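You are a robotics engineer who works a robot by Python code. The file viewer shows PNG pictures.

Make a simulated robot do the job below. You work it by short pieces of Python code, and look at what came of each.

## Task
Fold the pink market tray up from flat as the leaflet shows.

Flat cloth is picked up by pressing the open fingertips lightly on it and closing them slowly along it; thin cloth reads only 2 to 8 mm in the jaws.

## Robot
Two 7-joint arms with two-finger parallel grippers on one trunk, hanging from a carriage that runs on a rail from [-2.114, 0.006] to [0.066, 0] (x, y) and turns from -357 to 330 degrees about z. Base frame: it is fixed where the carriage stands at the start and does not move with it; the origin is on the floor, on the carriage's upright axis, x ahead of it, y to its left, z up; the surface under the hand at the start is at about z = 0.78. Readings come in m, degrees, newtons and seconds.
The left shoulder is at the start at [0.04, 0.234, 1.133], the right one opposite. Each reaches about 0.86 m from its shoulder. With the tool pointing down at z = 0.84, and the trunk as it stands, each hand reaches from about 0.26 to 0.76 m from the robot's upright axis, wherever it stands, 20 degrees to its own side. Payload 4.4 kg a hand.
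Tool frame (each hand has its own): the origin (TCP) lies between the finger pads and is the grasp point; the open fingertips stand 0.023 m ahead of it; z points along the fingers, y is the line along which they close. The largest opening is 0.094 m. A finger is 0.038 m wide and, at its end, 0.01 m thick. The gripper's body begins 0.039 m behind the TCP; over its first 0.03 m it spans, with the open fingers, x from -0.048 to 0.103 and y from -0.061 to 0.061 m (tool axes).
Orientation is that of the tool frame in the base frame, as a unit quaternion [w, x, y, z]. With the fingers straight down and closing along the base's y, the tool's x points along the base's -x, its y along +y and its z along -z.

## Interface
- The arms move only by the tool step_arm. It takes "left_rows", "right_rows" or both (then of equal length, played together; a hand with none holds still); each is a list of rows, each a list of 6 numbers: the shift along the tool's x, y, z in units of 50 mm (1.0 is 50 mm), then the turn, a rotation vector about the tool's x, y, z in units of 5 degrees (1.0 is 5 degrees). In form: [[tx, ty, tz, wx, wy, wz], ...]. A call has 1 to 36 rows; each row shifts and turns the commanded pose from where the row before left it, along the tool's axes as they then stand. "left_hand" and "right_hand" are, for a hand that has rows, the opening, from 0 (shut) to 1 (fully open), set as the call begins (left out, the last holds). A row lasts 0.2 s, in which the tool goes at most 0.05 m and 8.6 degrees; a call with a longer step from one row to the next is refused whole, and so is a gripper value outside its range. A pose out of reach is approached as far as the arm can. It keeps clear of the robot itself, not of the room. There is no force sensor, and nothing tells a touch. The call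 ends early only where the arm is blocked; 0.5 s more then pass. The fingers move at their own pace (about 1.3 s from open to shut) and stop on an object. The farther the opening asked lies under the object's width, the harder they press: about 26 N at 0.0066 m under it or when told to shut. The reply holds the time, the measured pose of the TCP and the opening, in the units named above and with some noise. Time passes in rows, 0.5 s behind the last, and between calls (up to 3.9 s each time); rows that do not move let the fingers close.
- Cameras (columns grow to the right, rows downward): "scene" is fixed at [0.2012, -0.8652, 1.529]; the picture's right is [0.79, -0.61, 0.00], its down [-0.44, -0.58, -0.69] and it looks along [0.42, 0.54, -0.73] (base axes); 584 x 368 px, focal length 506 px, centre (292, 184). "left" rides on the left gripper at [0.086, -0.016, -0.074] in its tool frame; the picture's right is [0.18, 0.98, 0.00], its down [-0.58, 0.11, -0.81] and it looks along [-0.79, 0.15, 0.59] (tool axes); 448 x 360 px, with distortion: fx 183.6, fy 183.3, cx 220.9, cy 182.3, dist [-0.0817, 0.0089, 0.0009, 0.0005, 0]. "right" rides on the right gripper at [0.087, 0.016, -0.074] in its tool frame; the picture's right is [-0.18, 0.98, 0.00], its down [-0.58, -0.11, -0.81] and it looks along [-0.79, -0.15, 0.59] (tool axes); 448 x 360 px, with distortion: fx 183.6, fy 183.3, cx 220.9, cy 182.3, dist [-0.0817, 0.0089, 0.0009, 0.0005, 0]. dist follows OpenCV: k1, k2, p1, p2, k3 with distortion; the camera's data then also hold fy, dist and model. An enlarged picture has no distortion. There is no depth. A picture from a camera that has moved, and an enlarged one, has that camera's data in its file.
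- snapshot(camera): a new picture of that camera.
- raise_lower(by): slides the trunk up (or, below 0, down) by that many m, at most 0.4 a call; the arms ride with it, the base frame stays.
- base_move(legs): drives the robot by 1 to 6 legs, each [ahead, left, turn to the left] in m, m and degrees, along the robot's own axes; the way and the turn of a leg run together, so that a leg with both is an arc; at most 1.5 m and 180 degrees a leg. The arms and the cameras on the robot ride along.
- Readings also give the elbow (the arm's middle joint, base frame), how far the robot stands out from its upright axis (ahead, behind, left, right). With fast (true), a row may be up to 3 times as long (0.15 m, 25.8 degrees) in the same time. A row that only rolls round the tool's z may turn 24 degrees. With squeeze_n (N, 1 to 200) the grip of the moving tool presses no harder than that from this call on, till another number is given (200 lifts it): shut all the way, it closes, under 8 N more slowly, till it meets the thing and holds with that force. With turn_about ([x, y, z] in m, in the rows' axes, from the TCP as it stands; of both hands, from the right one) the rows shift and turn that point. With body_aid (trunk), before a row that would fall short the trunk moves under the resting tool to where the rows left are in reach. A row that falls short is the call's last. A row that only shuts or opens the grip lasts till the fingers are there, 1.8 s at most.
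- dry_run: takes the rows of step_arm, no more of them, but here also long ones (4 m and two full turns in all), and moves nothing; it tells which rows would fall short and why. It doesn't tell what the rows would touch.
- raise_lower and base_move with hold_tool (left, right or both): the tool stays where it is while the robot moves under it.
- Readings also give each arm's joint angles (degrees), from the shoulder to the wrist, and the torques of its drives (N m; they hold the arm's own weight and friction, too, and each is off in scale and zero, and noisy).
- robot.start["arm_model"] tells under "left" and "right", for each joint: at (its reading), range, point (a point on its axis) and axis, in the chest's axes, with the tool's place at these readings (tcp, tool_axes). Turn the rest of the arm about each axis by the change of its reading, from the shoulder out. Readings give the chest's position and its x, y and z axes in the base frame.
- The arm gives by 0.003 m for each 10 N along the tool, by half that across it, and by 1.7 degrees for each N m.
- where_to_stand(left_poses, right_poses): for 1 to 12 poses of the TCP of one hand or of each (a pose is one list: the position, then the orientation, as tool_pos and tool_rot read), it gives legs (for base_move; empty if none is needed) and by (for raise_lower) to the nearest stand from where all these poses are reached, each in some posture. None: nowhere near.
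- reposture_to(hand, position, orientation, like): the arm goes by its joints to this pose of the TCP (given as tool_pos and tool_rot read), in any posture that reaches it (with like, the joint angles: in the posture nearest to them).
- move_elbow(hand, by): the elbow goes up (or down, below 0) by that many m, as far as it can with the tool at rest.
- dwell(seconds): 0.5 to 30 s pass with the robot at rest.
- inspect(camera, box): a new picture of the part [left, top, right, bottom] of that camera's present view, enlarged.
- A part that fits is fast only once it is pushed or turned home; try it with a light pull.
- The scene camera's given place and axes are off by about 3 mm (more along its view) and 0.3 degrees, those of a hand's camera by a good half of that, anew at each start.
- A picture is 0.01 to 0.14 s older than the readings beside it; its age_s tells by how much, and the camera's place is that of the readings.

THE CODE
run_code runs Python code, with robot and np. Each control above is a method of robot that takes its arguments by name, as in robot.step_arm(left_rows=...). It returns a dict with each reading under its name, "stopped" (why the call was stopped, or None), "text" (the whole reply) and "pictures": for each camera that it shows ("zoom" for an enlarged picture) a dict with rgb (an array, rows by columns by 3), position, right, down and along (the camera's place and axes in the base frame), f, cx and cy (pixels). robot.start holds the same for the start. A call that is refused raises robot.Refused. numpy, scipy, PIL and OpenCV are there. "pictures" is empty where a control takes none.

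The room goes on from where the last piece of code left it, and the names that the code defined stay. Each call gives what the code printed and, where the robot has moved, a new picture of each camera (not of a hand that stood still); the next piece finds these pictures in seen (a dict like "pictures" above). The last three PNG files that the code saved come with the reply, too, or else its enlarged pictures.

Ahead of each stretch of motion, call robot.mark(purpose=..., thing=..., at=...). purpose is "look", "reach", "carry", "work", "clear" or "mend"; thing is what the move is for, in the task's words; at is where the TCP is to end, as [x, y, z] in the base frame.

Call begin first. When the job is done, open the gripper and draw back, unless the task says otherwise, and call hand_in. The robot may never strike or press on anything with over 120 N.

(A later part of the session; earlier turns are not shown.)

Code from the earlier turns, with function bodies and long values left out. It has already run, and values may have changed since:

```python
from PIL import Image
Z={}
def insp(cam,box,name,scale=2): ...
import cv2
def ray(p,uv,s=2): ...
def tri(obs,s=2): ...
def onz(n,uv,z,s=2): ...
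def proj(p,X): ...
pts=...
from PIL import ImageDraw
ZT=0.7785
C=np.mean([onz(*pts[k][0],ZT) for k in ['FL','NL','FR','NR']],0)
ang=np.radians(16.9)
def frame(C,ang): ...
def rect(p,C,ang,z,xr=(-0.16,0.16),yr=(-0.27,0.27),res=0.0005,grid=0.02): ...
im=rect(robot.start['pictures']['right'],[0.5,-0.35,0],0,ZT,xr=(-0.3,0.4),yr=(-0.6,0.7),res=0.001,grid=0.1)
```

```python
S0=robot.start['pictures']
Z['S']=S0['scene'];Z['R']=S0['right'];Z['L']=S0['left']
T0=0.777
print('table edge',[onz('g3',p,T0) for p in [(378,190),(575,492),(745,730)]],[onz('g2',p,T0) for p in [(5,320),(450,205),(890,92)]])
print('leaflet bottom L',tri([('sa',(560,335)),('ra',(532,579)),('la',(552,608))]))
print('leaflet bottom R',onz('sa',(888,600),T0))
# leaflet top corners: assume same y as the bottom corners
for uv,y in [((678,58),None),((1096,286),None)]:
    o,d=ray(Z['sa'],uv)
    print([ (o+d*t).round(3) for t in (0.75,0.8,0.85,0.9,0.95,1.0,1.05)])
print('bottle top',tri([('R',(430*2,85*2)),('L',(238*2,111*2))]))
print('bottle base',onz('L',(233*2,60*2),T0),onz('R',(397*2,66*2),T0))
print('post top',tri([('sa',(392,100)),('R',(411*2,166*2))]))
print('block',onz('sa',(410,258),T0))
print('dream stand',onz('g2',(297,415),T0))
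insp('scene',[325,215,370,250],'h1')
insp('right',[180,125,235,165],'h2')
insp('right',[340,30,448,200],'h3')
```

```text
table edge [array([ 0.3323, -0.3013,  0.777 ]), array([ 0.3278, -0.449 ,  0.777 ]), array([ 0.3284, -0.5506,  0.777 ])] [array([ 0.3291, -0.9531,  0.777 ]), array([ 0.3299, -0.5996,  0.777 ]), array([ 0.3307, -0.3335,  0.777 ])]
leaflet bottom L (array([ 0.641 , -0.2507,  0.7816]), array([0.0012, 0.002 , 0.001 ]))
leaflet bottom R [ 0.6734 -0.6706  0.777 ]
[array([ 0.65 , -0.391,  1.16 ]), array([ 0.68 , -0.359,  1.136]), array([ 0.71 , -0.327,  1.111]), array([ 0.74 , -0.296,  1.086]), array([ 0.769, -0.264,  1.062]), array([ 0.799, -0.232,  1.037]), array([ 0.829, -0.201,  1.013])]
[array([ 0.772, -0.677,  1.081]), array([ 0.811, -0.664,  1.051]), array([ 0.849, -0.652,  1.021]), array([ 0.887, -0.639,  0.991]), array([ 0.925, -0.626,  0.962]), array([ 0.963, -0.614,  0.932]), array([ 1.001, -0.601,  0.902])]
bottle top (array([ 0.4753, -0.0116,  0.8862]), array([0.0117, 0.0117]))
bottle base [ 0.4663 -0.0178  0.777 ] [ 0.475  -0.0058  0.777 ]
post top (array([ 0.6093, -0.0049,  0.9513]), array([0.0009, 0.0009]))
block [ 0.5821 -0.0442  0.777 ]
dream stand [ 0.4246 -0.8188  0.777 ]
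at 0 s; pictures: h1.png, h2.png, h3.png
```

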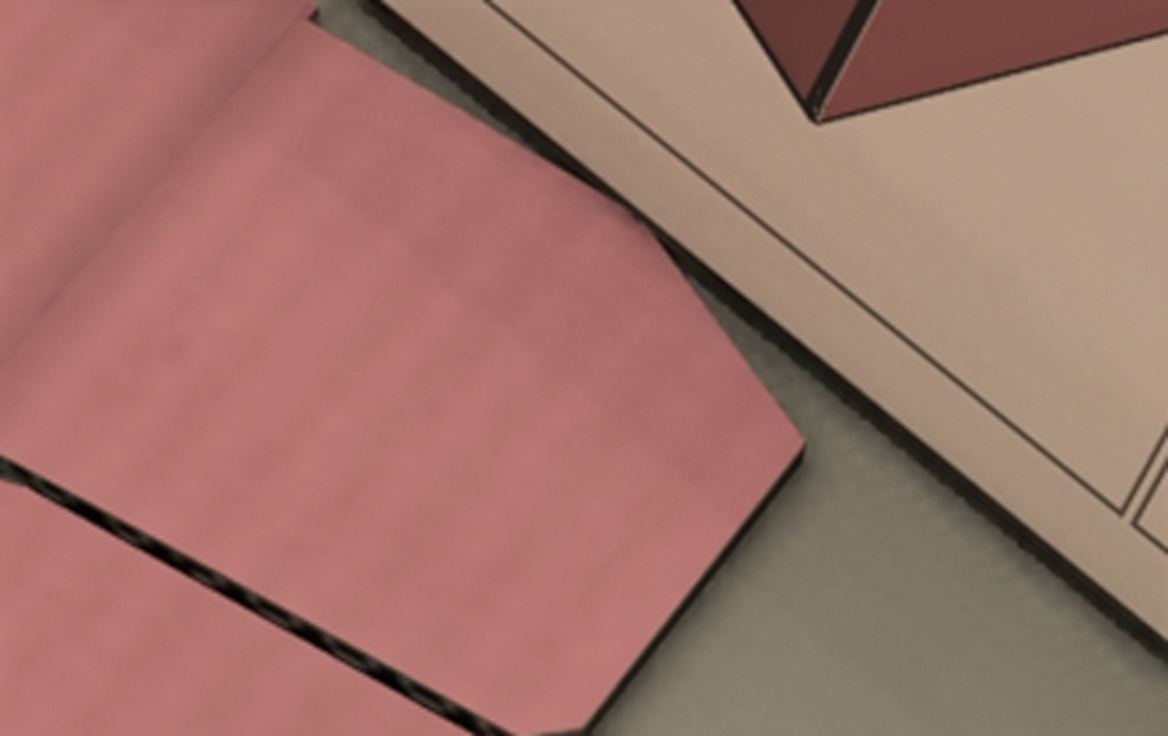

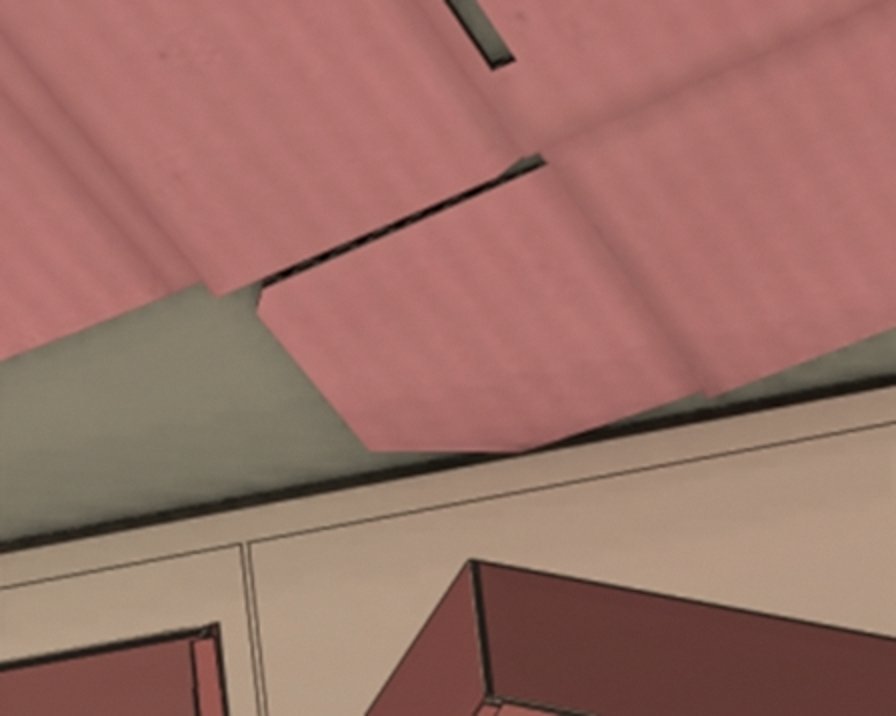

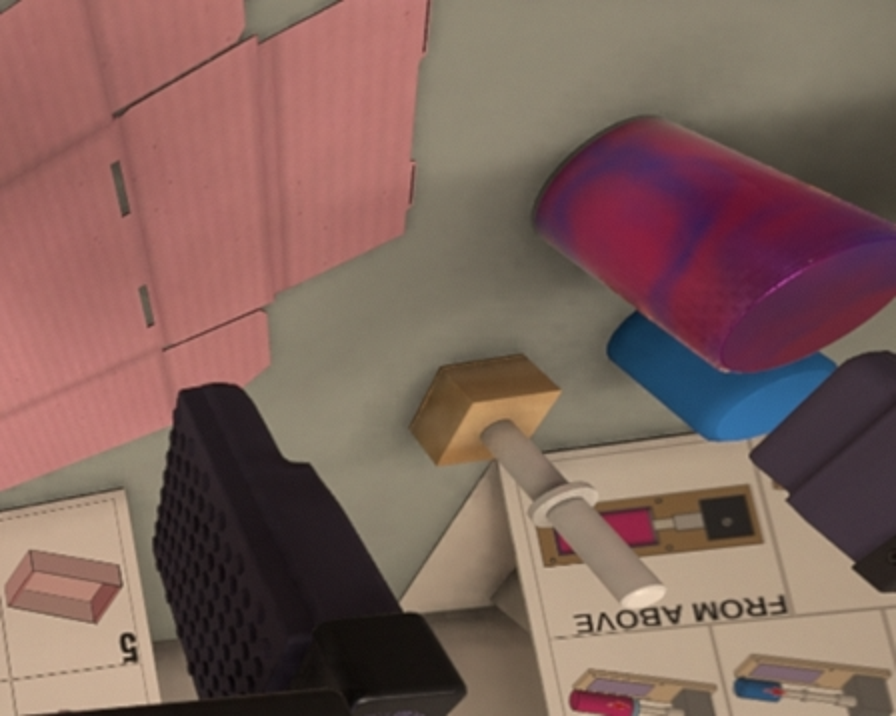

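```python
from scipy.spatial.transform import Rotation as Rot
from scipy.optimize import least_squares
print('bottle top',tri([('h3',(822,308)),('g1',(246,373))]))
AM=robot.start['arm_model']
def fk(side,q,chest=None):
    m=AM[side];R=np.eye(3);t=np.zeros(3);P=[]
    for i in range(7):
        a=np.array(m['axis'][i]);p=np.array(m['point'][i])
        P.append(R@p+t)
        Ri=Rot.from_rotvec(a/np.linalg.norm(a)*np.radians(q[i]-m['at'][i])).as_matrix()
        t=R@(p-Ri@p)+t;R=R@Ri
    tcp=R@np.array(m['tcp'])+t;Rt=R@np.array(m['tool_axes']).T;P=np.array(P)
    if chest is not None:
        cp,cR=chest;tcp=cR@tcp+cp;Rt=cR@Rt;P=P@cR.T+cp
    return tcp,Rt,P
def Rz(d): return Rot.from_euler('z',d,degrees=True).as_matrix()
def Rdown(xdir):   # fingers down, tool x (camera side) pointing to compass angle xdir
    a=np.radians(xdir);x=np.array([np.cos(a),np.sin(a),0]);z=np.array([0,0,-1.]);return np.stack([x,np.cross(z,x),z],1)
def ik(side,p,R,chest,q0,w=1e-4):
    rg=np.array(AM[side]['range'])
    def f(q):
        t,Rt,_=fk(side,q,chest)
        return np.r_[t-p,0.2*Rot.from_matrix(Rt@R.T).as_rotvec(),w*np.radians(q-q0)]
    s=least_squares(f,np.clip(q0,rg[:,0]+.01,rg[:,1]-.01),bounds=(rg[:,0],rg[:,1]))
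    return s.x,np.linalg.norm(s.fun[:6])
qL=np.array(robot.start['left_joint angles']);qR=np.array(robot.start['right_joint angles'])
for hd in (-15,-25,-35):
  for dz in (0,0.08):
    ch=(np.array([0.062,0,1.133+dz]),Rz(hd))
    print('heading',hd,dz)
    for side,q0,L in (('left',qL,[((0.475,-0.29,0.80),107),((0.44,-0.29,0.80),90),((0.54,-0.31,0.80),90),((0.44,-0.38,0.80),90),((0.44,-0.15,0.80),180)]),('right',qR,[((0.34,-0.42,0.80),270),((0.44,-0.42,0.80),270),((0.53,-0.52,0.83),270),((0.44,-0.58,0.80),180)])):
        q=q0
        for p,xd in L:
            q,e=ik(side,np.array(p),Rdown(xd),ch,q)
            print('  ',side,p,xd,q.round(0),round(e,4),fk(side,q,ch)[2][3].round(2))
```

```text
bottle top (array([ 0.4646, -0.0181,  0.9271]), array([0.0009, 0.0009]))
heading -15 0
   left (0.475, -0.29, 0.8) 107 [ 67. -10. -87.  67.  66. -87.  19.] 0.0 [0.46 0.04 0.99]
   left (0.44, -0.29, 0.8) 90 [ 67. -10. -90.  72.  67. -87.   8.] 0.0 [0.46 0.04 0.99]
   left (0.54, -0.31, 0.8) 90 [ 70. -17. -87.  45.  70. -83. -12.] 0.0 [ 0.44 -0.    1.01]
   left (0.44, -0.38, 0.8) 90 [ 68. -23. -90.  52.  68. -81.   1.] 0.0189 [ 0.41 -0.03  1.01]
   left (0.44, -0.15, 0.8) 180 [  47.    8.  -70.  102.   49. -107.   94.] 0.0 [0.44 0.17 0.89]
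   right (0.34, -0.42, 0.8) 270 [ 102.   51. -147.  132. -137.   59. -172.] 0.0886 [ 0.21 -0.57  1.16]
   right (0.44, -0.42, 0.8) 270 [ 104.   42. -147.  119. -134.   47. -172.] 0.096 [ 0.26 -0.54  1.18]
   right (0.53, -0.52, 0.83) 270 [ 103.   46. -147.  100. -146.   29. -172.] 0.1423 [ 0.23 -0.56  1.17]
   right (0.44, -0.58, 0.8) 180 [  99.   58. -133.   86.  -82.   55. -171.] 0.0 [ 0.17 -0.59  1.14]
heading -15 0.08
   left (0.475, -0.29, 0.8) 107 [ 61. -13. -91.  57.  63. -79.  14.] 0.0 [0.43 0.03 1.04]
   left (0.44, -0.29, 0.8) 90 [ 61. -12. -94.  63.  63. -79.   4.] 0.0 [0.43 0.03 1.04]
   left (0.54, -0.31, 0.8) 90 [ 63. -23. -90.  28.  69. -74. -21.] 0.0007 [ 0.4  -0.03  1.06]
   left (0.44, -0.38, 0.8) 90 [ 59. -23. -90.  46.  60. -74.  -3.] 0.0302 [ 0.39 -0.03  1.04]
   left (0.44, -0.15, 0.8) 180 [  37.    7.  -66.   94.   37. -102.   85.] 0.0 [0.39 0.17 0.92]
   right (0.34, -0.42, 0.8) 270 [  90.   50. -147.  121. -147.   49. -172.] 0.073 [ 0.22 -0.57  1.19]
   right (0.44, -0.42, 0.8) 270 [  93.   41. -147.  109. -142.   39. -172.] 0.0821 [ 0.27 -0.54  1.2 ]
   right (0.53, -0.52, 0.83) 270 [  93.   44. -147.   89. -153.   18. -172.] 0.1228 [ 0.25 -0.55  1.2 ]
   right (0.44, -0.58, 0.8) 180 [  78.   57. -115.   78.  -90.   54. -172.] 0.0013 [ 0.17 -0.58  1.15]
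heading -25 0
   left (0.475, -0.29, 0.8) 107 [ 66.   2. -85.  78.  66. -89.  27.] 0.0 [0.5  0.04 0.98]
   left (0.44, -0.29, 0.8) 90 [ 66.   2. -88.  82.  66. -88.  16.] 0.0 [0.5  0.03 0.98]
   left (0.54, -0.31, 0.8) 90 [ 69.  -1. -85.  61.  69. -85.  -2.] 0.0 [0.5  0.01 1.  ]
   left (0.44, -0.38, 0.8) 90 [ 68. -14. -87.  56.  67. -85.   6.] 0.0 [ 0.44 -0.06  1.  ]
   left (0.44, -0.15, 0.8) 180 [  42.   17.  -63.  110.   48. -110.   99.] 0.0 [0.47 0.16 0.87]
   right (0.34, -0.42, 0.8) 270 [ 104.   37. -147.  127. -136.   51. -172.] 0.0887 [ 0.19 -0.55  1.18]
   right (0.44, -0.42, 0.8) 270 [ 104.   29. -147.  113. -134.   39. -172.] 0.0984 [ 0.23 -0.52  1.19]
   right (0.53, -0.52, 0.83) 270 [ 102.   33. -147.   93. -147.   20. -172.] 0.142 [ 0.21 -0.54  1.18]
   right (0.44, -0.58, 0.8) 180 [  85.   47. -110.   78.  -90.   65. -172.] 0.0064 [ 0.14 -0.58  1.1 ]
heading -25 0.08
   left (0.475, -0.29, 0.8) 107 [ 61.   0. -89.  69.  62. -80.  23.] 0.0 [0.48 0.03 1.03]
   left (0.44, -0.29, 0.8) 90 [ 61.  -0. -93.  74.  63. -80.  12.] 0.0 [0.48 0.03 1.03]
   left (0.54, -0.31, 0.8) 90 [ 64.  -5. -89.  50.  67. -76.  -7.] 0.0 [ 0.47 -0.    1.05]
   left (0.44, -0.38, 0.8) 90 [ 62. -18. -91.  44.  65. -77.   0.] 0.0 [ 0.41 -0.07  1.05]
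   left (0.44, -0.15, 0.8) 180 [  36.   17.  -66.  102.   40. -101.   93.] 0.0 [0.44 0.17 0.92]
   right (0.34, -0.42, 0.8) 270 [  92.   37. -147.  117. -145.   44. -172.] 0.0776 [ 0.19 -0.55  1.2 ]
   right (0.44, -0.42, 0.8) 270 [  94.   28. -147.  103. -141.   34. -172.] 0.0885 [ 0.24 -0.52  1.21]
   right (0.53, -0.52, 0.83) 270 [  93.   31. -147.   83. -153.   12. -172.] 0.1275 [ 0.23 -0.53  1.2 ]
   right (0.44, -0.58, 0.8) 180 [  79.   42. -115.   71.  -90.   56. -172.] 0.0115 [ 0.16 -0.56  1.14]
heading -35 0
   left (0.475, -0.29, 0.8) 107 [ 64.  15. -82.  88.  65. -90.  34.] 0.0 [0.54 0.03 0.98]
   left (0.44, -0.29, 0.8) 90 [ 65.  13. -85.  92.  66. -89.  22.] 0.0 [0.54 0.02 0.98]
   left (0.54, -0.31, 0.8) 90 [ 68.  13. -83.  74.  69. -86.   6.] 0.0 [0.54 0.02 1.  ]
   left (0.44, -0.38, 0.8) 90 [ 67.  -1. -84.  69.  67. -87.  14.] 0.0 [ 0.49 -0.06  0.99]
   left (0.44, -0.15, 0.8) 180 [  42.   29.  -63.  117.   52. -107.  108.] 0.0 [0.51 0.16 0.89]
   right (0.34, -0.42, 0.8) 270 [ 105.   24. -147.  121. -136.   43. -172.] 0.0914 [ 0.16 -0.52  1.2 ]
   right (0.44, -0.42, 0.8) 270 [ 105.   16. -147.  107. -134.   32. -172.] 0.1035 [ 0.2  -0.49  1.2 ]
   right (0.53, -0.52, 0.83) 270 [ 101.   20. -147.   85. -149.   11. -172.] 0.1451 [ 0.19 -0.51  1.18]
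   right (0.44, -0.58, 0.8) 180 [  85.   32. -111.   70.  -90.   65. -172.] 0.0198 [ 0.13 -0.55  1.09]
heading -35 0.08
   left (0.475, -0.29, 0.8) 107 [ 60.  13. -87.  80.  61. -81.  30.] 0.0 [0.52 0.03 1.03]
   left (0.44, -0.29, 0.8) 90 [ 60.  12. -90.  84.  62. -81.  19.] 0.0 [0.52 0.02 1.03]
   left (0.54, -0.31, 0.8) 90 [ 63.  10. -87.  65.  66. -77.   2.] 0.0 [0.52 0.01 1.05]
   left (0.44, -0.38, 0.8) 90 [ 62.  -3. -89.  59.  64. -79.  10.] 0.0 [ 0.47 -0.06  1.04]
   left (0.44, -0.15, 0.8) 180 [ 35.  28. -66. 109.  44. -98. 102.] 0.0 [0.49 0.17 0.94]
   right (0.34, -0.42, 0.8) 270 [  94.   24. -147.  111. -144.   39. -172.] 0.0841 [ 0.17 -0.53  1.21]
   right (0.44, -0.42, 0.8) 270 [  94.   16. -147.   97. -141.   28. -172.] 0.0971 [ 0.21 -0.49  1.21]
   right (0.53, -0.52, 0.83) 270 [  91.   18. -147.   74. -154.    5. -172.] 0.1347 [ 0.2 -0.5  1.2]
   right (0.44, -0.58, 0.8) 180 [  79.   27. -116.   63.  -90.   56. -172.] 0.0258 [ 0.15 -0.53  1.13]
at 0 s; pictures: none, as the robot has not moved
```

```python
def q2R(q): return Rot.from_quat([q[1],q[2],q[3],q[0]]).as_matrix()
def R2q(R):
    x,y,z,w=Rot.from_matrix(R).as_quat(); return [w,x,y,z]
ST={}
def upd(r):
    global ST
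    ST=r
    return r
def meas(side): return np.array(ST[side+'_tool_pos']),q2R(ST[side+'_tool_rot'])
def chest(): return np.array(ST['chest position']),np.array(ST['chest axes']).T
robot.mark(purpose='reach',thing='pink market tray',at=[0.52,-0.28,0.80])
r=upd(robot.raise_lower(by=0.08))
r=upd(robot.base_move(legs=[[0.055,0,-27]]))
print(r['text'])
```

```text
time: 3.6
left_tool_pos: [0.4324, -0.241, 1.1046]
left_tool_rot: [0.0, 0.234, 0.972, 0.0]
left_gripper_width: 0.0941
left_joint angles: [76.0, 7.4, -64.5, 101.1, 79.7, -115.4, 88.2]
left_joint torques: [18.84, -1.19, 9.32, 1.84, 0.0, 0.05, -0.17]
left_elbow: [0.5301, 0.0394, 1.1325]
right_tool_pos: [0.2044, -0.496, 1.1941]
right_tool_rot: [0.0, 0.234, 0.972, 0.0]
right_gripper_width: 0.0943
right_joint angles: [79.9, 74.5, -50.3, 125.7, -73.7, 115.7, -126.1]
right_joint torques: [11.62, 3.03, 6.82, -2.47, 0.0, -0.04, -0.11]
right_elbow: [-0.0681, -0.5992, 1.2119]
trunk travel left (down, up): [-0.427, 0.343]
robot x, y, heading: [0.058, -0.0006, -26.9]
stands out: [0.5, 0.094, 0.322, 0.667]
chest position: [0.0542, -0.0005, 1.2104]
chest axes: [[0.8898, -0.4563, 0.0001], [0.4563, 0.8898, -0.0002], [0.0, 0.0002, 1.0]]
at 4 s; pictures: scene, right, left
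```

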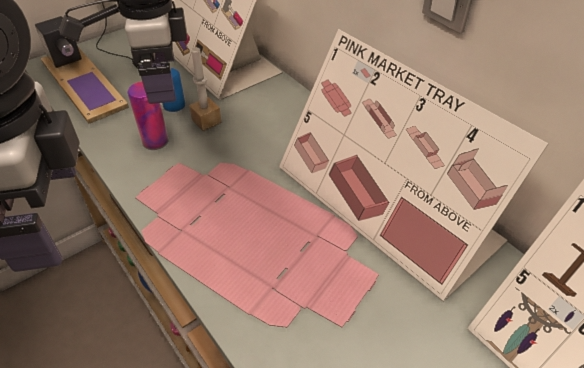

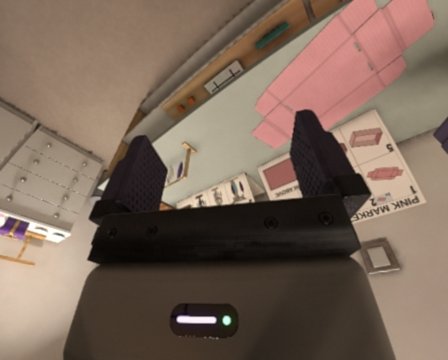

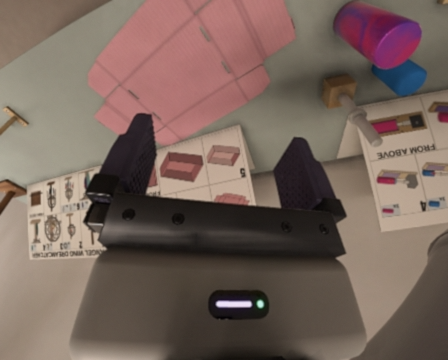

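```python
insp('scene',[100,0,210,115],'a1')
insp('scene',[0,100,130,290],'a2')
insp('right',[150,0,448,160],'a3')
```

```text
at 4 s; pictures: a1.png, a2.png, a3.png
```

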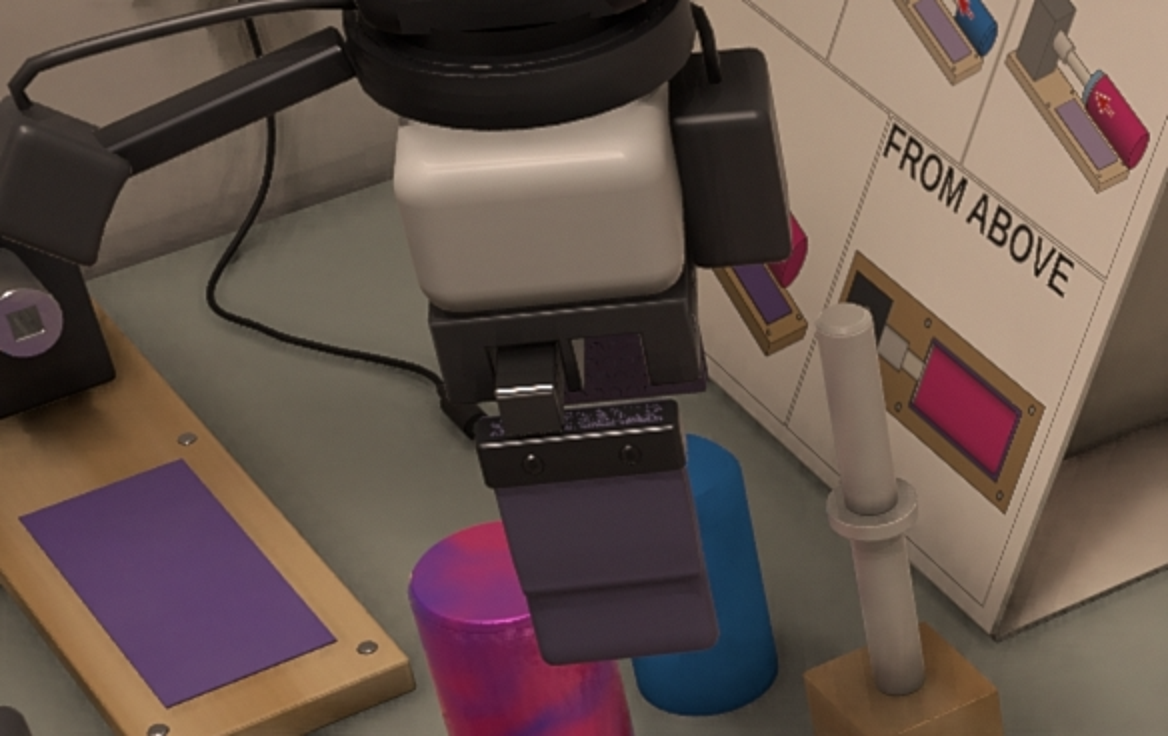

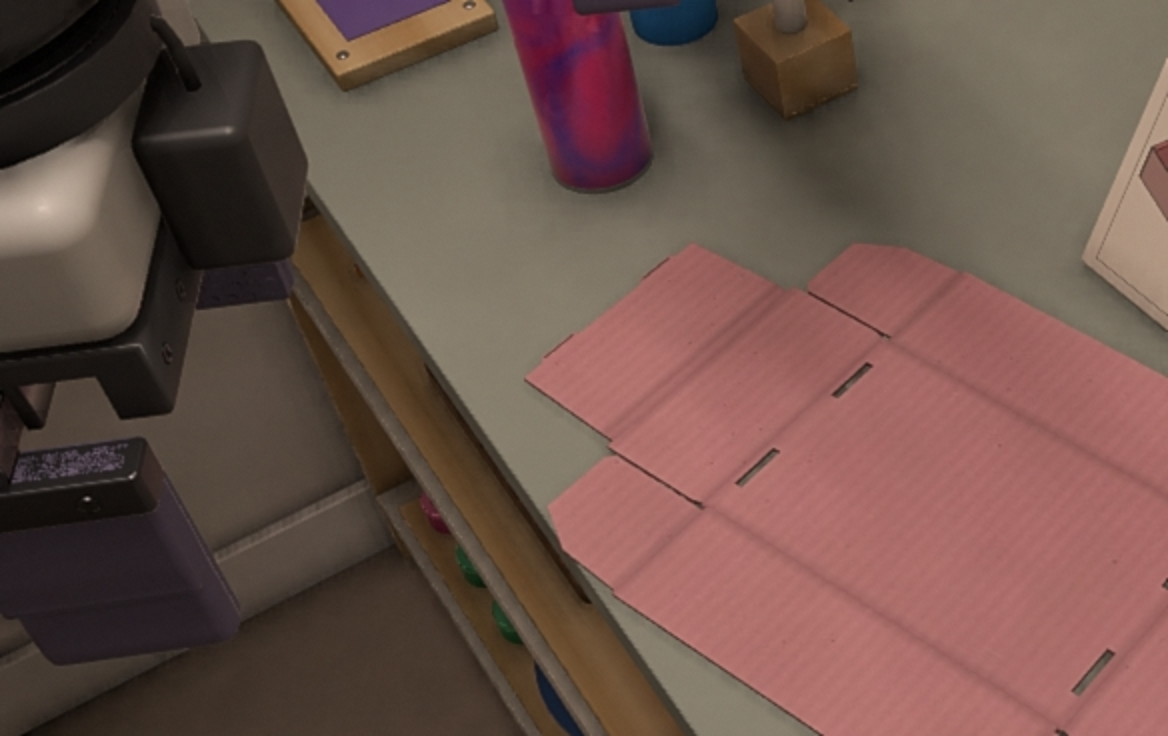

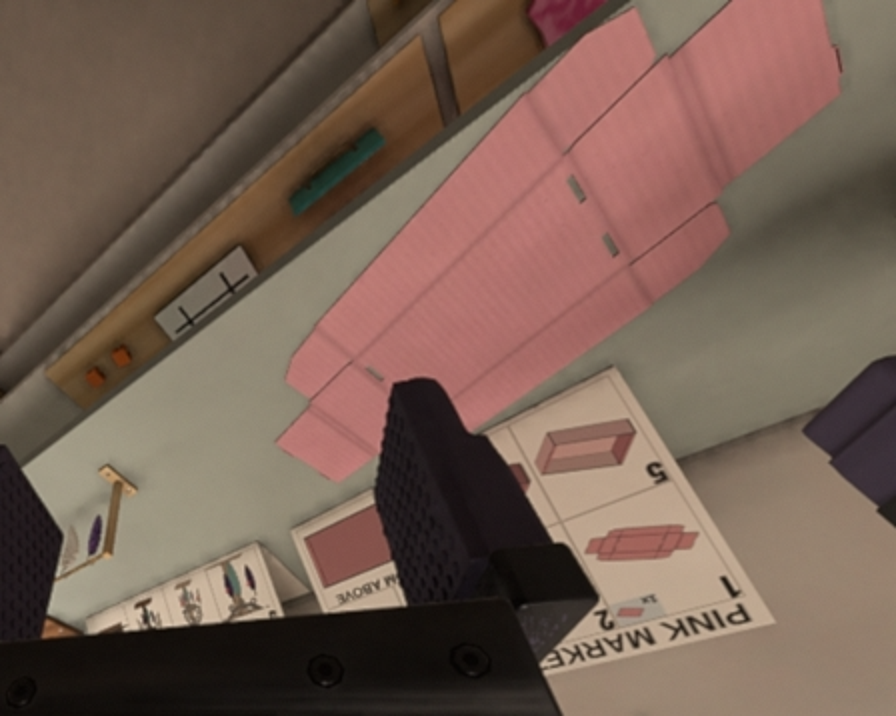

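```python
insp('left',[80,0,310,160],'a4')
rect(Z['a4'],C,ang,ZT).save('r1.png')
rect(Z['a3'],C,ang,ZT).save('r2.png')
```

```text
at 4 s; pictures: a4.png, r1.png, r2.png
```

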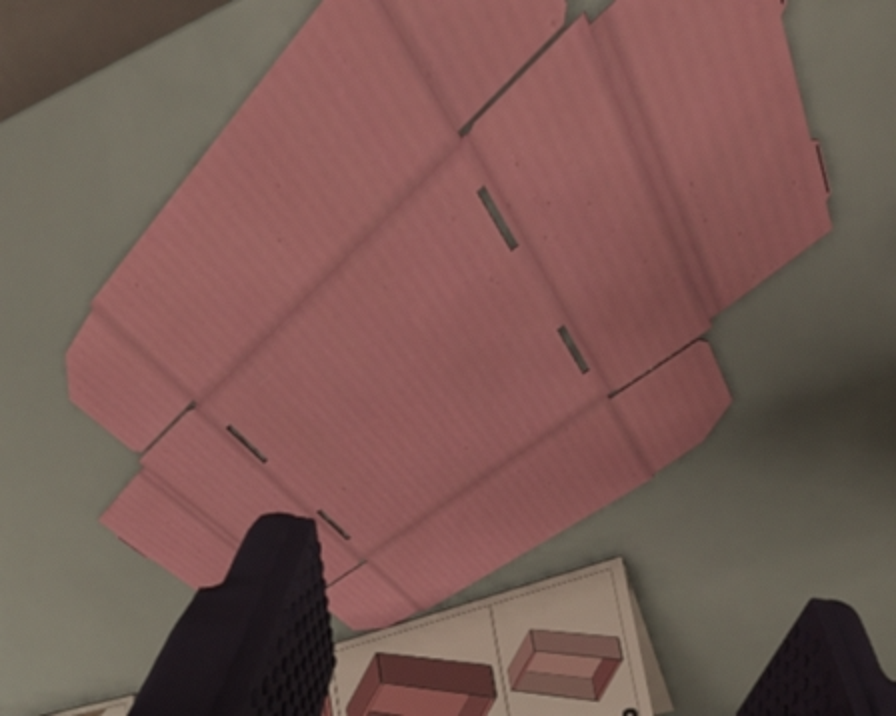

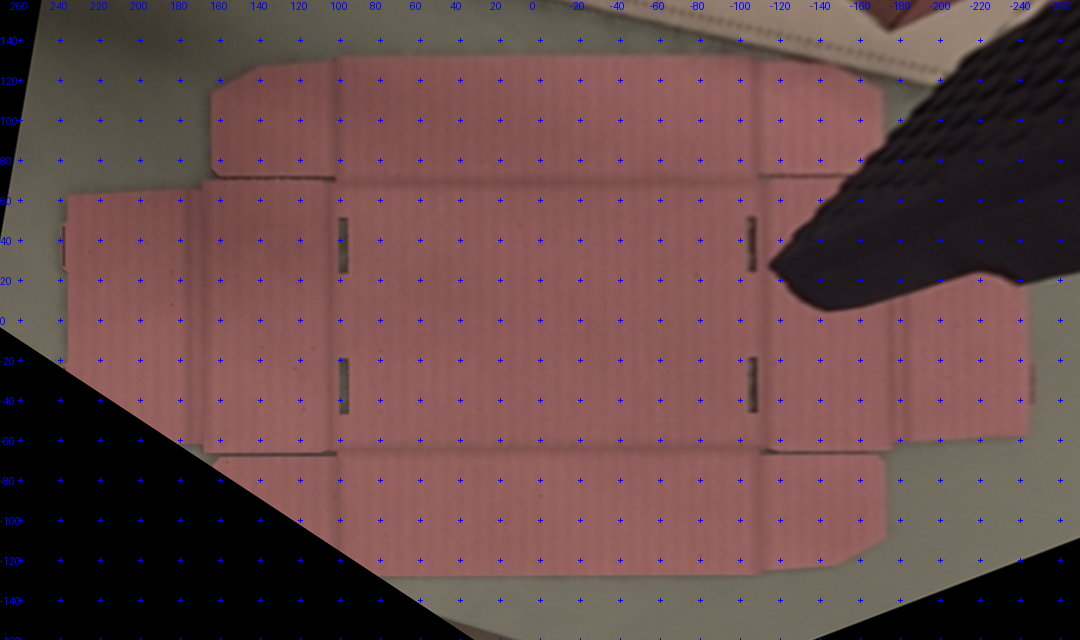

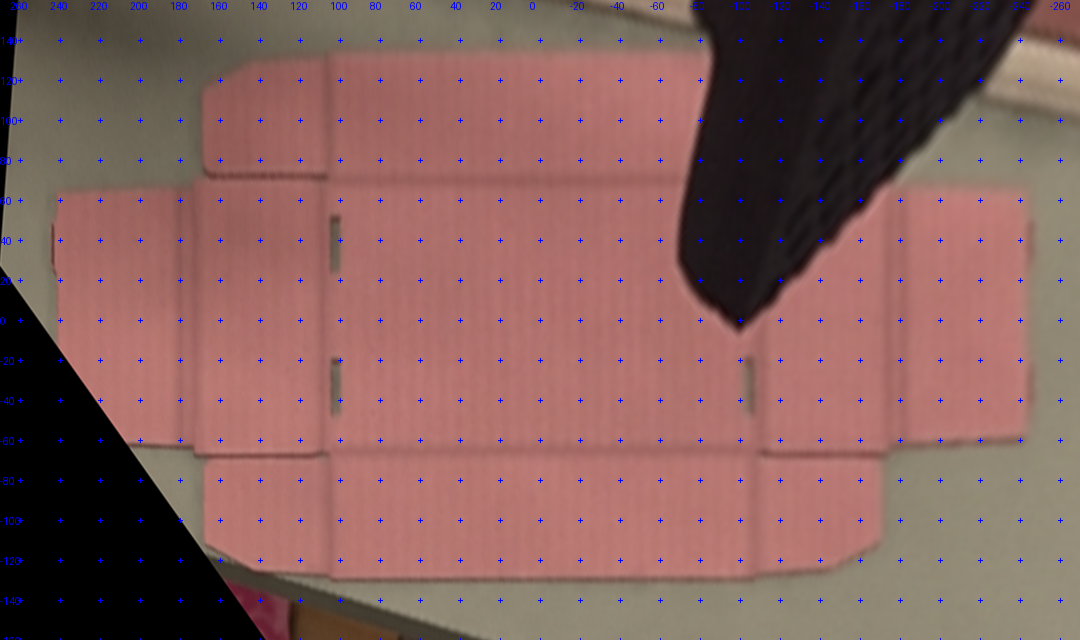

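```python
from scipy.spatial.transform import Slerp
from scipy.ndimage import gaussian_filter1d
CMD={}
for s in ('left','right'):
    p,R=meas(s); CMD[s]=(p.copy(),R.copy())
def Rtool(xdir,pitch=0,roll=0):
    # pitch>0: fingertips lean towards the camera side (+x); roll>0: fingertips lean towards tool +y
    return Rdown(xdir)@Rot.from_euler('y',pitch,degrees=True).as_matrix()@Rot.from_euler('x',-roll,degrees=True).as_matrix()
def plan(start,wps,v=0.15,w=35,blend=0.015,n=None,ease=True):
    """poses, one per row, through the waypoints (p,R), corners rounded"""
    K=[start]+[(np.array(p,float),R) for p,R in wps]
    d=[max(np.linalg.norm(K[i+1][0]-K[i][0])/v,np.degrees(Rot.from_matrix(K[i][1].T@K[i+1][1]).magnitude())/w,1e-4) for i in range(len(K)-1)]
    T=np.r_[0,np.cumsum(d)]
    tt=np.linspace(0,T[-1],600)
    P=np.stack([np.interp(tt,T,[k[0][j] for k in K]) for j in range(3)],1)
    if blend and len(K)>2:
        sg=blend/v/(tt[1]-tt[0])*0.5; m=min(int(4*sg)+1,598)
        Pp=np.r_[2*P[0]-P[m:0:-1],P,2*P[-1]-P[-2:-m-2:-1]]
        P=gaussian_filter1d(Pp,sg,axis=0)[m:-m]; P[0]=K[0][0];P[-1]=K[-1][0]
    sl=Slerp(T,Rot.from_matrix([k[1] for k in K]))
    if n is None: n=int(np.ceil(T[-1]/0.2))+(2 if ease else 0)
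    n=max(n,1)
    ve=np.ones(n)
    if ease and n>=4:
        ve[0]=ve[-1]=0.3; 
        if n>=6: ve[1]=ve[-2]=0.7
    u=np.cumsum(ve)/ve.sum()*T[-1]; u=np.clip(u,0,T[-1])
    return [(np.array([np.interp(x,tt,P[:,j]) for j in range(3)]),sl(x).as_matrix()) for x in u]
def torows(start,poses):
    rows=[];p,R=start
    for p2,R2 in poses:
        rows.append([float(x) for x in np.r_[R.T@(p2-p)/0.05,np.degrees(Rot.from_matrix(R.T@R2).as_rotvec())/5]]);p,R=p2,R2
    return rows
def status():
    for s in ('left','right'):
        p,R=meas(s)
        print(s,'p',p,'err mm',((p-CMD[s][0])*1000).round(1),'rot err',np.degrees(Rot.from_matrix(R@CMD[s][1].T).as_rotvec()).round(2),'w',ST[s+'_gripper_width'],'elbow',ST[s+'_elbow'])
        print('   q',ST[s+'_joint angles'],'tq',ST[s+'_joint torques'])
    print('t',ST['time'],'chest z',ST['chest position'][2],'stopped',ST['stopped'])
def run(left=None,right=None,lh=None,rh=None,dry=False,quiet=False,**kw):
    P={'left':left,'right':right};n=max(len(x) for x in P.values() if x)
    for s in P:
        if P[s]: P[s]=list(P[s])+[P[s][-1]]*(n-len(P[s]))
    if dry:
        a={s+'_rows':torows(CMD[s],P[s]) for s in P if P[s]}
        r=robot.dry_run(**a);print(r['text']);return r
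    for i in range(0,n,36):
        a={s+'_rows':torows(CMD[s],P[s][i:i+36]) for s in P if P[s]}
        if i==0:
            if lh is not None:a['left_hand']=float(lh)
            if rh is not None:a['right_hand']=float(rh)
        r=upd(robot.step_arm(**a,**kw))
        for s in P:
            if P[s]: CMD[s]=P[s][i:i+36][-1]
        if r['stopped']:
            print('STOPPED',r['stopped'],r['text']);break
    if not quiet: status()
    return r
BOX={'C':np.array([0.4945,-0.356,0.7785]),'a':16.9}
def B(X,Y,Zh=0):
    return BOX['C']+Rz(BOX['a'])@np.array([X,Y,Zh])
pL=B(0.05,0.055,0.023+0.012); RL=Rtool(90+16.9)
Lp=plan(CMD['left'],[(pL+[0,0,0.10],RL),(pL,RL)],n=30)
RR=Rtool(0,40)
pR=np.array([0.27,-0.44,0.86])
Rp=plan(CMD['right'],[((CMD['right'][0]+pR)/2,Rtool(76,10)),(pR,RR)],n=30)
print(np.abs(np.array(torows(CMD['right'],Rp))).max(0))
r=run(Lp,Rp,dry=True);print(r.keys())
# gripper model overlay
def toolpts(side,P): p,R=meas(side); return np.array(P)@R.T+p
def box_edges(x,y,z):
    V=np.array([[a,b,c] for a in x for b in y for c in z]);E=[(i,j) for i in range(8) for j in range(i+1,8) if bin(i^j).count('1')==1];return V,E
im=Image.open('a1.png');d=ImageDraw.Draw(im)
for bx in [((-.019,.019),(-.057,-.047),(-.03,.023)),((-.027,.027),(-.042,.042),(-.095,-.039))]:
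    V,E=box_edges(*bx);uv=proj(Z['a1'],toolpts('left',V))*2
    for i,j in E:d.line([tuple(uv[i]),tuple(uv[j])],fill=(0,255,0))
im.save('o.png')
```

```text
[0.095  0.0583 0.2483 0.4537 0.3557 1.12  ]
every row is in reach
dict_keys(['stopped', 'text', 'every row is in reach', 'pictures'])
at 4 s; pictures: scene, o.png
```

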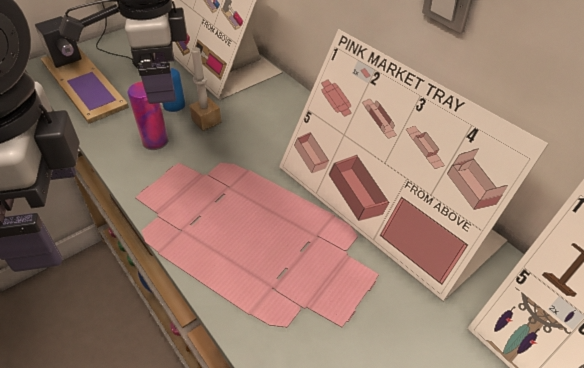

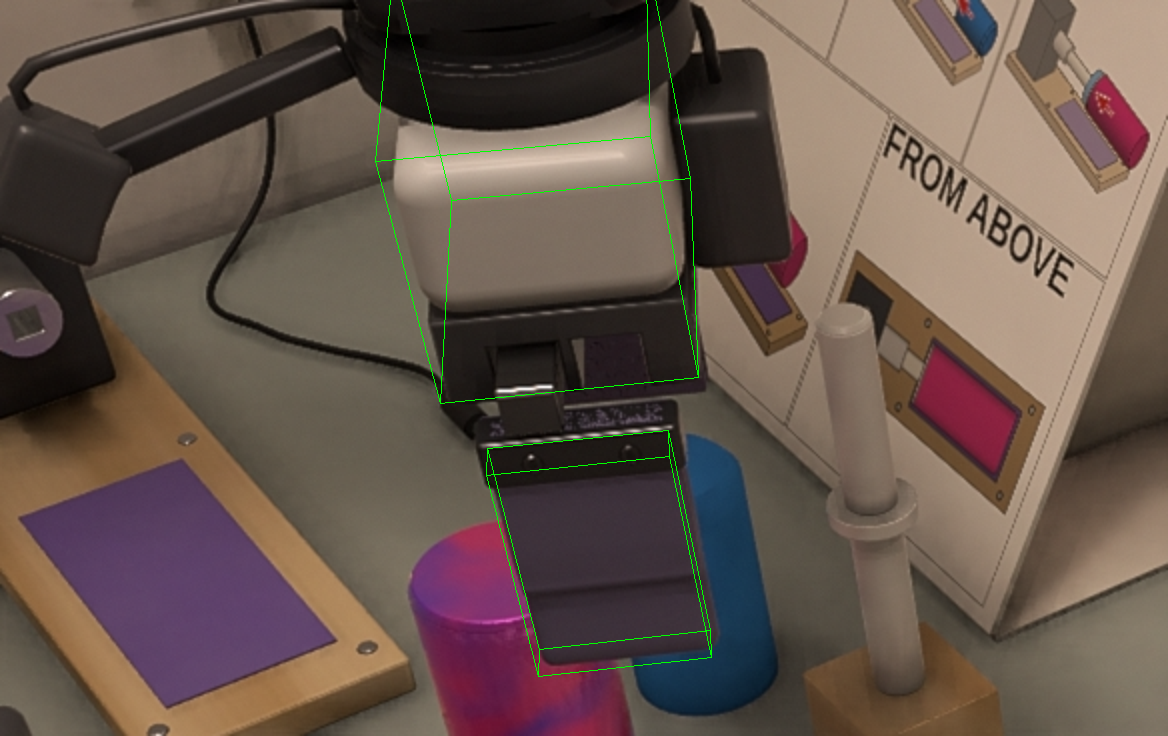

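```python
robot.mark(purpose='reach',thing='pink market tray',at=[float(x) for x in pL])
Lp=plan(CMD['left'],[(pL+[0,0,0.08],RL)],n=26)
Rp=plan(CMD['right'],[((CMD['right'][0]+pR)/2,Rtool(76,10)),(pR,RR)],n=26)
r=run(Lp,Rp,rh=0.53)
```

```text
left p [ 0.5257 -0.2889  0.8932] err mm [-0.7 -0.1 -0.3] rot err [ 0.32  0.05 -0.23] w 0.0941 elbow [0.5218, 0.0349, 1.0976]
   q [73.1, 6.3, -89.5, 72.6, 74.3, -84.1, 21.0] tq [21.05, -1.58, 8.99, 2.37, 0.01, 0.09, -0.19]
right p [ 0.2702 -0.44    0.8609] err mm [0.2 0.  0.9] rot err [-0.18  0.23 -0.19] w 0.0499 elbow [-0.1078, -0.5732, 1.097]
   q [28.9, 73.5, -66.5, 129.5, -155.3, 41.9, 47.6] tq [8.42, 11.94, 6.68, 3.68, -0.45, -0.47, -0.08]
t 9.2 chest z 1.2076 stopped None
at 9 s; pictures: scene, right, left
```

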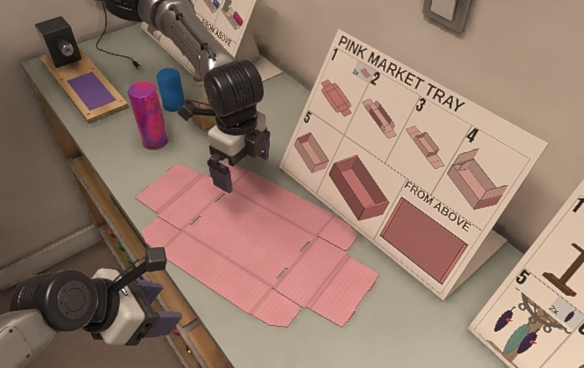

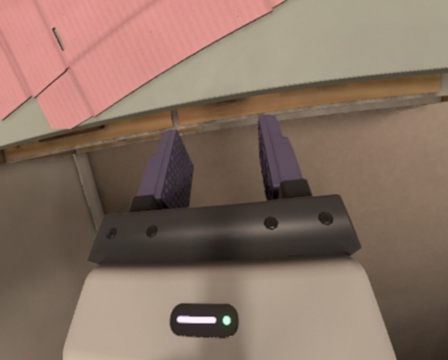

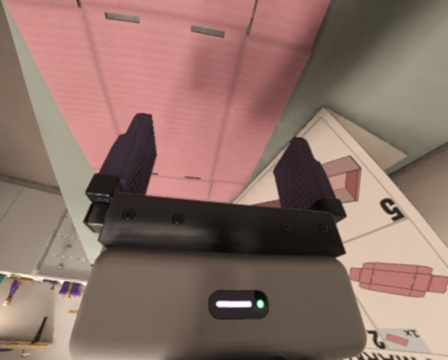

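```python
insp('left',[60,0,340,200],'b1')
p=B(0.05,0.055,0.023-0.003)
Lp=plan(CMD['left'],[(p+[0,0,0.012],RL)],v=0.1)
Lp+=plan(Lp[-1],[(p,RL)],v=0.02,ease=False)
r=run(Lp)
insp('left',[60,0,340,200],'b2')
```

```text
left p [ 0.5271 -0.2893  0.8053] err mm [ 0.7 -0.5  6.8] rot err [ 0.07  0.09 -0.23] w 0.0941 elbow [0.4955, 0.0238, 1.0566]
   q [65.8, 3.1, -91.5, 62.9, 69.4, -76.9, 16.4] tq [14.09, -1.88, 4.74, 0.24, -0.75, 1.04, -0.18]
right p [ 0.2692 -0.4384  0.8605] err mm [-0.8  1.6  0.5] rot err [-0.22  0.23 -0.08] w 0.0499 elbow [-0.1078, -0.5732, 1.097]
   q [28.9, 73.5, -66.5, 129.6, -155.3, 41.9, 47.5] tq [8.6, 11.82, 6.38, 2.99, -0.45, -0.6, -0.08]
t 11.6 chest z 1.2079 stopped None
at 12 s; pictures: scene, left, b1.png, b2.png
```

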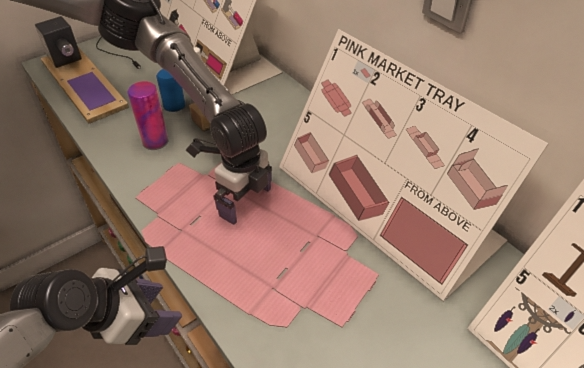

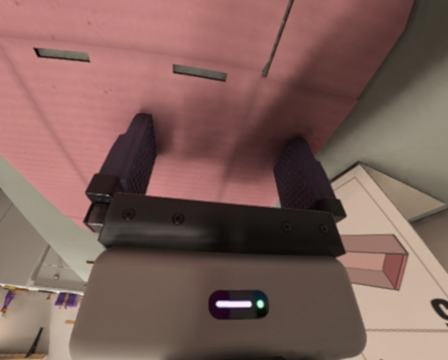

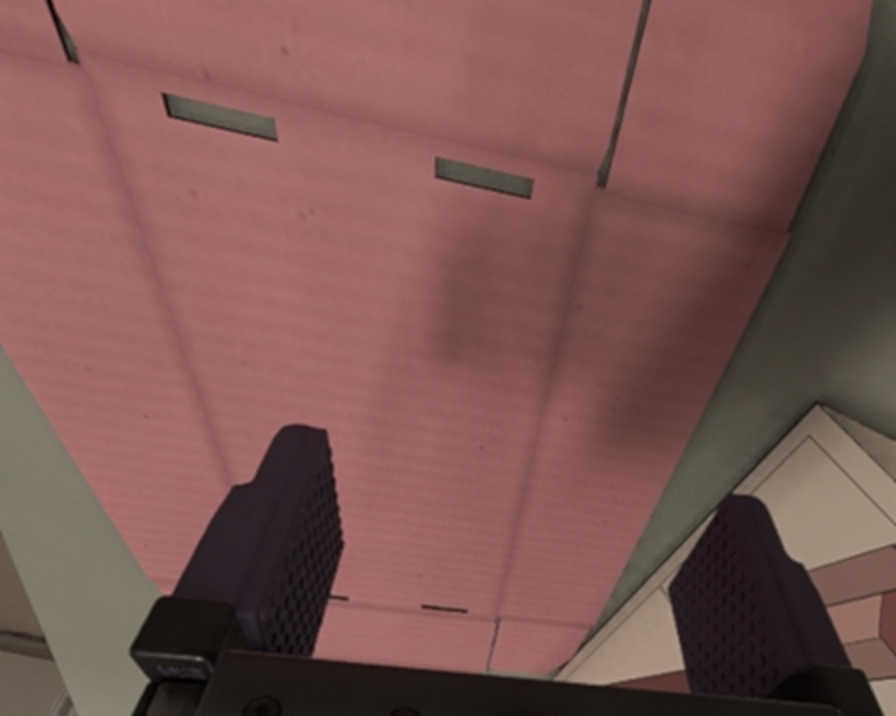

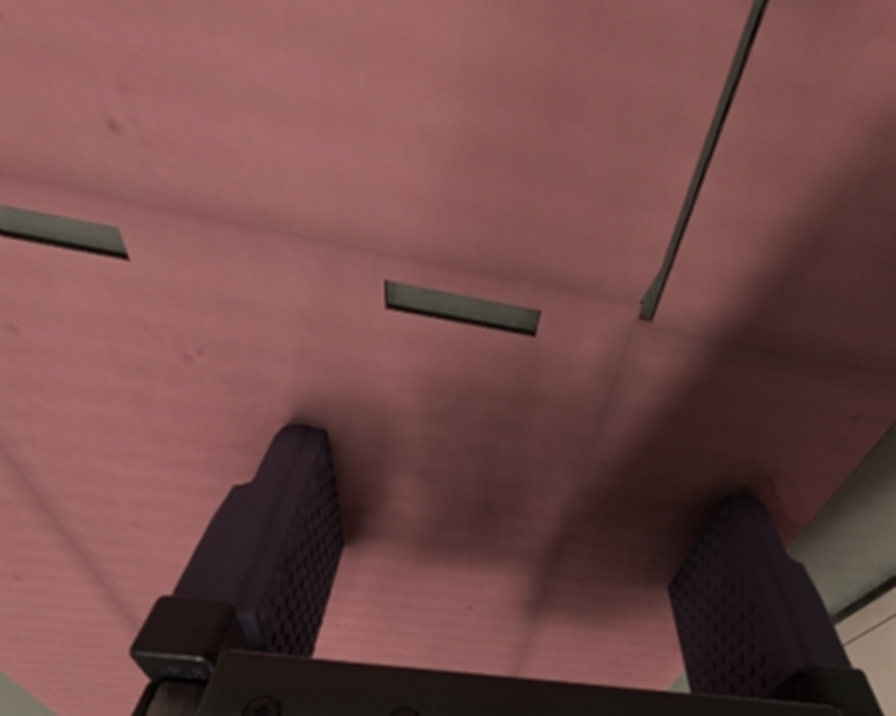

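```python
def avg(n=12):
    out={}
    rs=[robot.snapshot(camera='scene') for _ in range(n)]
    for k in rs[0]:
        if k.startswith('left') or k.startswith('right'):
            out[k]=np.array([r[k] for r in rs])
    return out,rs
o,rs=avg(6)
print(rs[0].keys()); print(rs[0]['text'])
for k in o: print(k,o[k].mean(0),o[k].std(0))
for a,b in [((436,157),(385,281)),((533,181),(541,311)),((276,119),(121,229)),((606,186),(653,320))]:
    print(tri([('b1',a),('b2',b)]))
print({a:(b if a!='rgb' else b.shape) for a,b in Z['b2'].items()})
ZT=0.782
rect(Z['b1'],BOX['C'],np.radians(BOX['a']),ZT).save('r1.png')
rect(Z['a'],BOX['C'],np.radians(BOX['a']),ZT).save('r2.png')
rect(Z['b2'],BOX['C'],np.radians(BOX['a']),ZT,xr=(-0.08,0.14),yr=(0,0.2),res=0.00025,grid=0.01).save('r3.png')
```

```text
dict_keys(['stopped', 'text', 'taken', 'pictures'])
taken
(array([ 0.482 , -0.2542,  0.7792]), array([0.0002, 0.0002]))
(array([ 0.509 , -0.2469,  0.7765]), array([0.0001, 0.0001]))
(array([ 0.442 , -0.2661,  0.7801]), array([0.0001, 0.0001]))
(array([ 0.5279, -0.2379,  0.7788]), array([0., 0.]))
{'position': array([ 0.4868, -0.2112,  0.8802]), 'right': array([0.889 , 0.4579, 0.0005]), 'down': array([ 0.2716, -0.528 ,  0.8046]), 'along': array([ 0.3688, -0.7151, -0.5938]), 'f': 253.4, 'cx': 261.3, 'cy': 311.2, 'age_s': 0.053, 'rgb': (358, 448, 3)}
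at 12 s; pictures: r1.png, r2.png, r3.png
```

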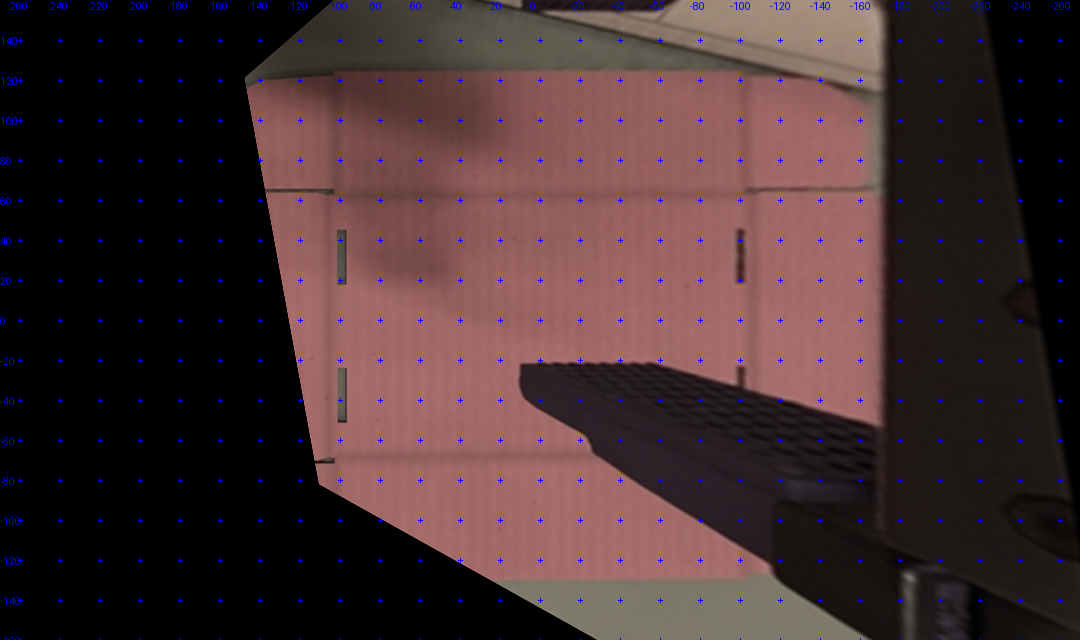

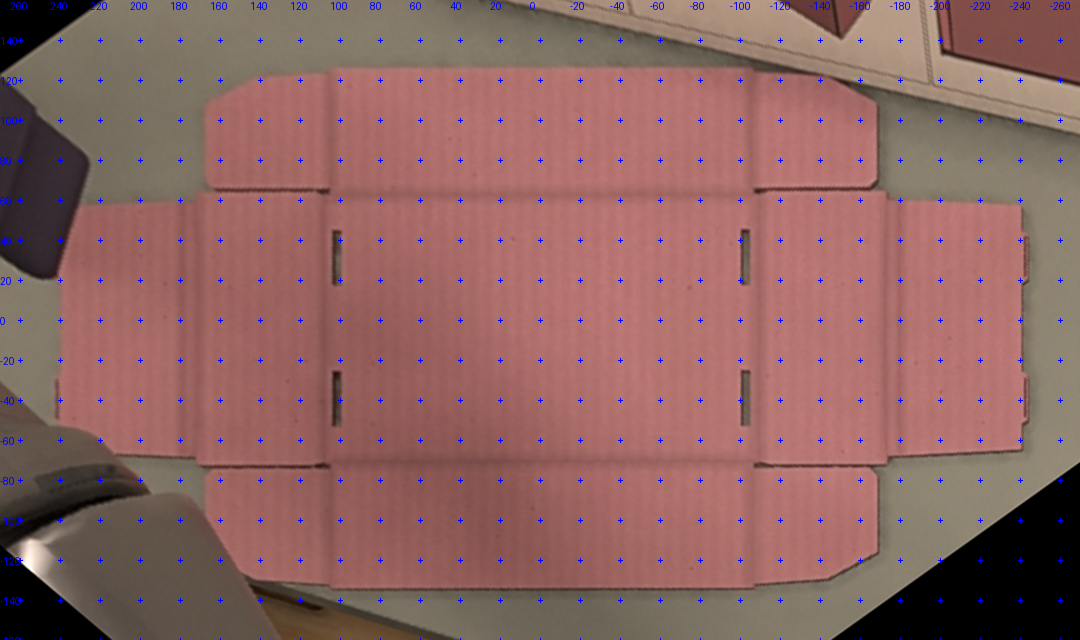

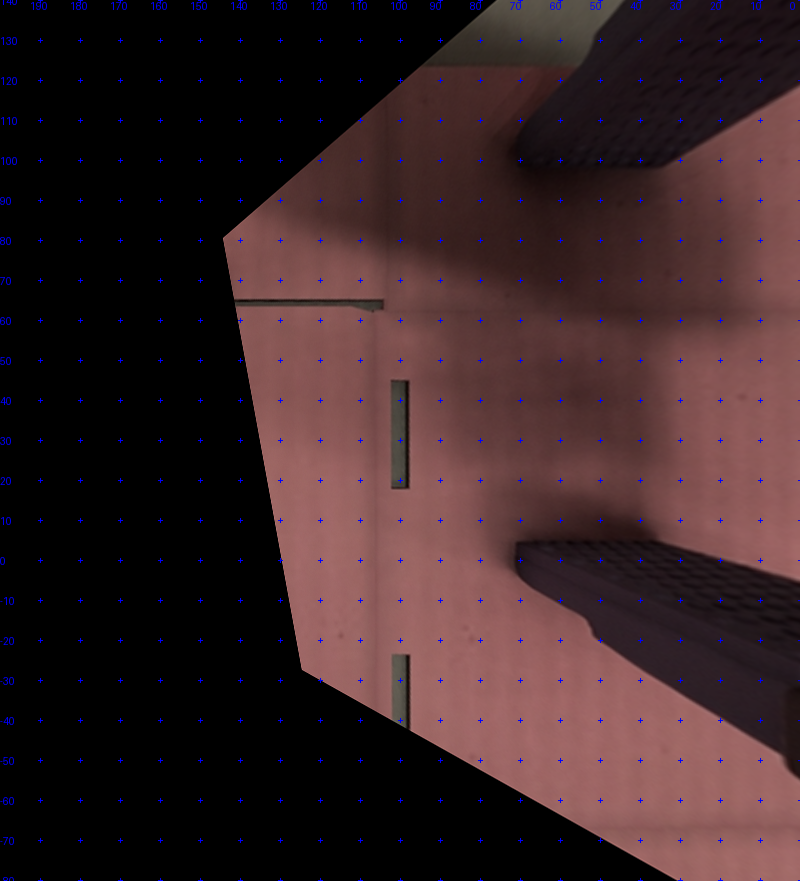

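```python
BOX={'C':np.array([0.438,-0.370,0.782]),'a':0.0}
p=B(0.053,0.0555,0.023-0.0035)
robot.mark(purpose='carry',thing='pink market tray',at=[float(x) for x in p])
p0=CMD['left'][0].copy();p0[2]=p[2]
Lp=[(p0,RL)]+plan((p0,RL),[(p,Rtool(90))],v=0.04,w=12)
r=run(Lp)
s=insp('scene',[110,160,380,360],'c1')
rect(s,BOX['C'],0,ZT).save('r1.png')
```

```text
left p [ 0.4955 -0.3138  0.806 ] err mm [4.5 0.7 4.5] rot err [0. 0. 0.] w 0.0941 elbow [0.4804, 0.0014, 1.0555]
   q [65.9, -1.2, -93.7, 61.4, 69.9, -76.1, 3.1] tq [14.25, -4.81, 5.15, 2.72, 0.19, 0.78, -0.23]
right p [ 0.2709 -0.4391  0.8606] err mm [0.9 0.9 0.6] rot err [-0.22  0.23 -0.08] w 0.0499 elbow [-0.1137, -0.5738, 1.0958]
   q [28.6, 73.2, -66.6, 129.2, -155.7, 41.6, 47.6] tq [9.07, 12.39, 6.43, 3.25, -0.38, -0.55, -0.1]
t 14.3 chest z 1.2111 stopped None
at 14 s; pictures: scene, left, c1.png, r1.png
```

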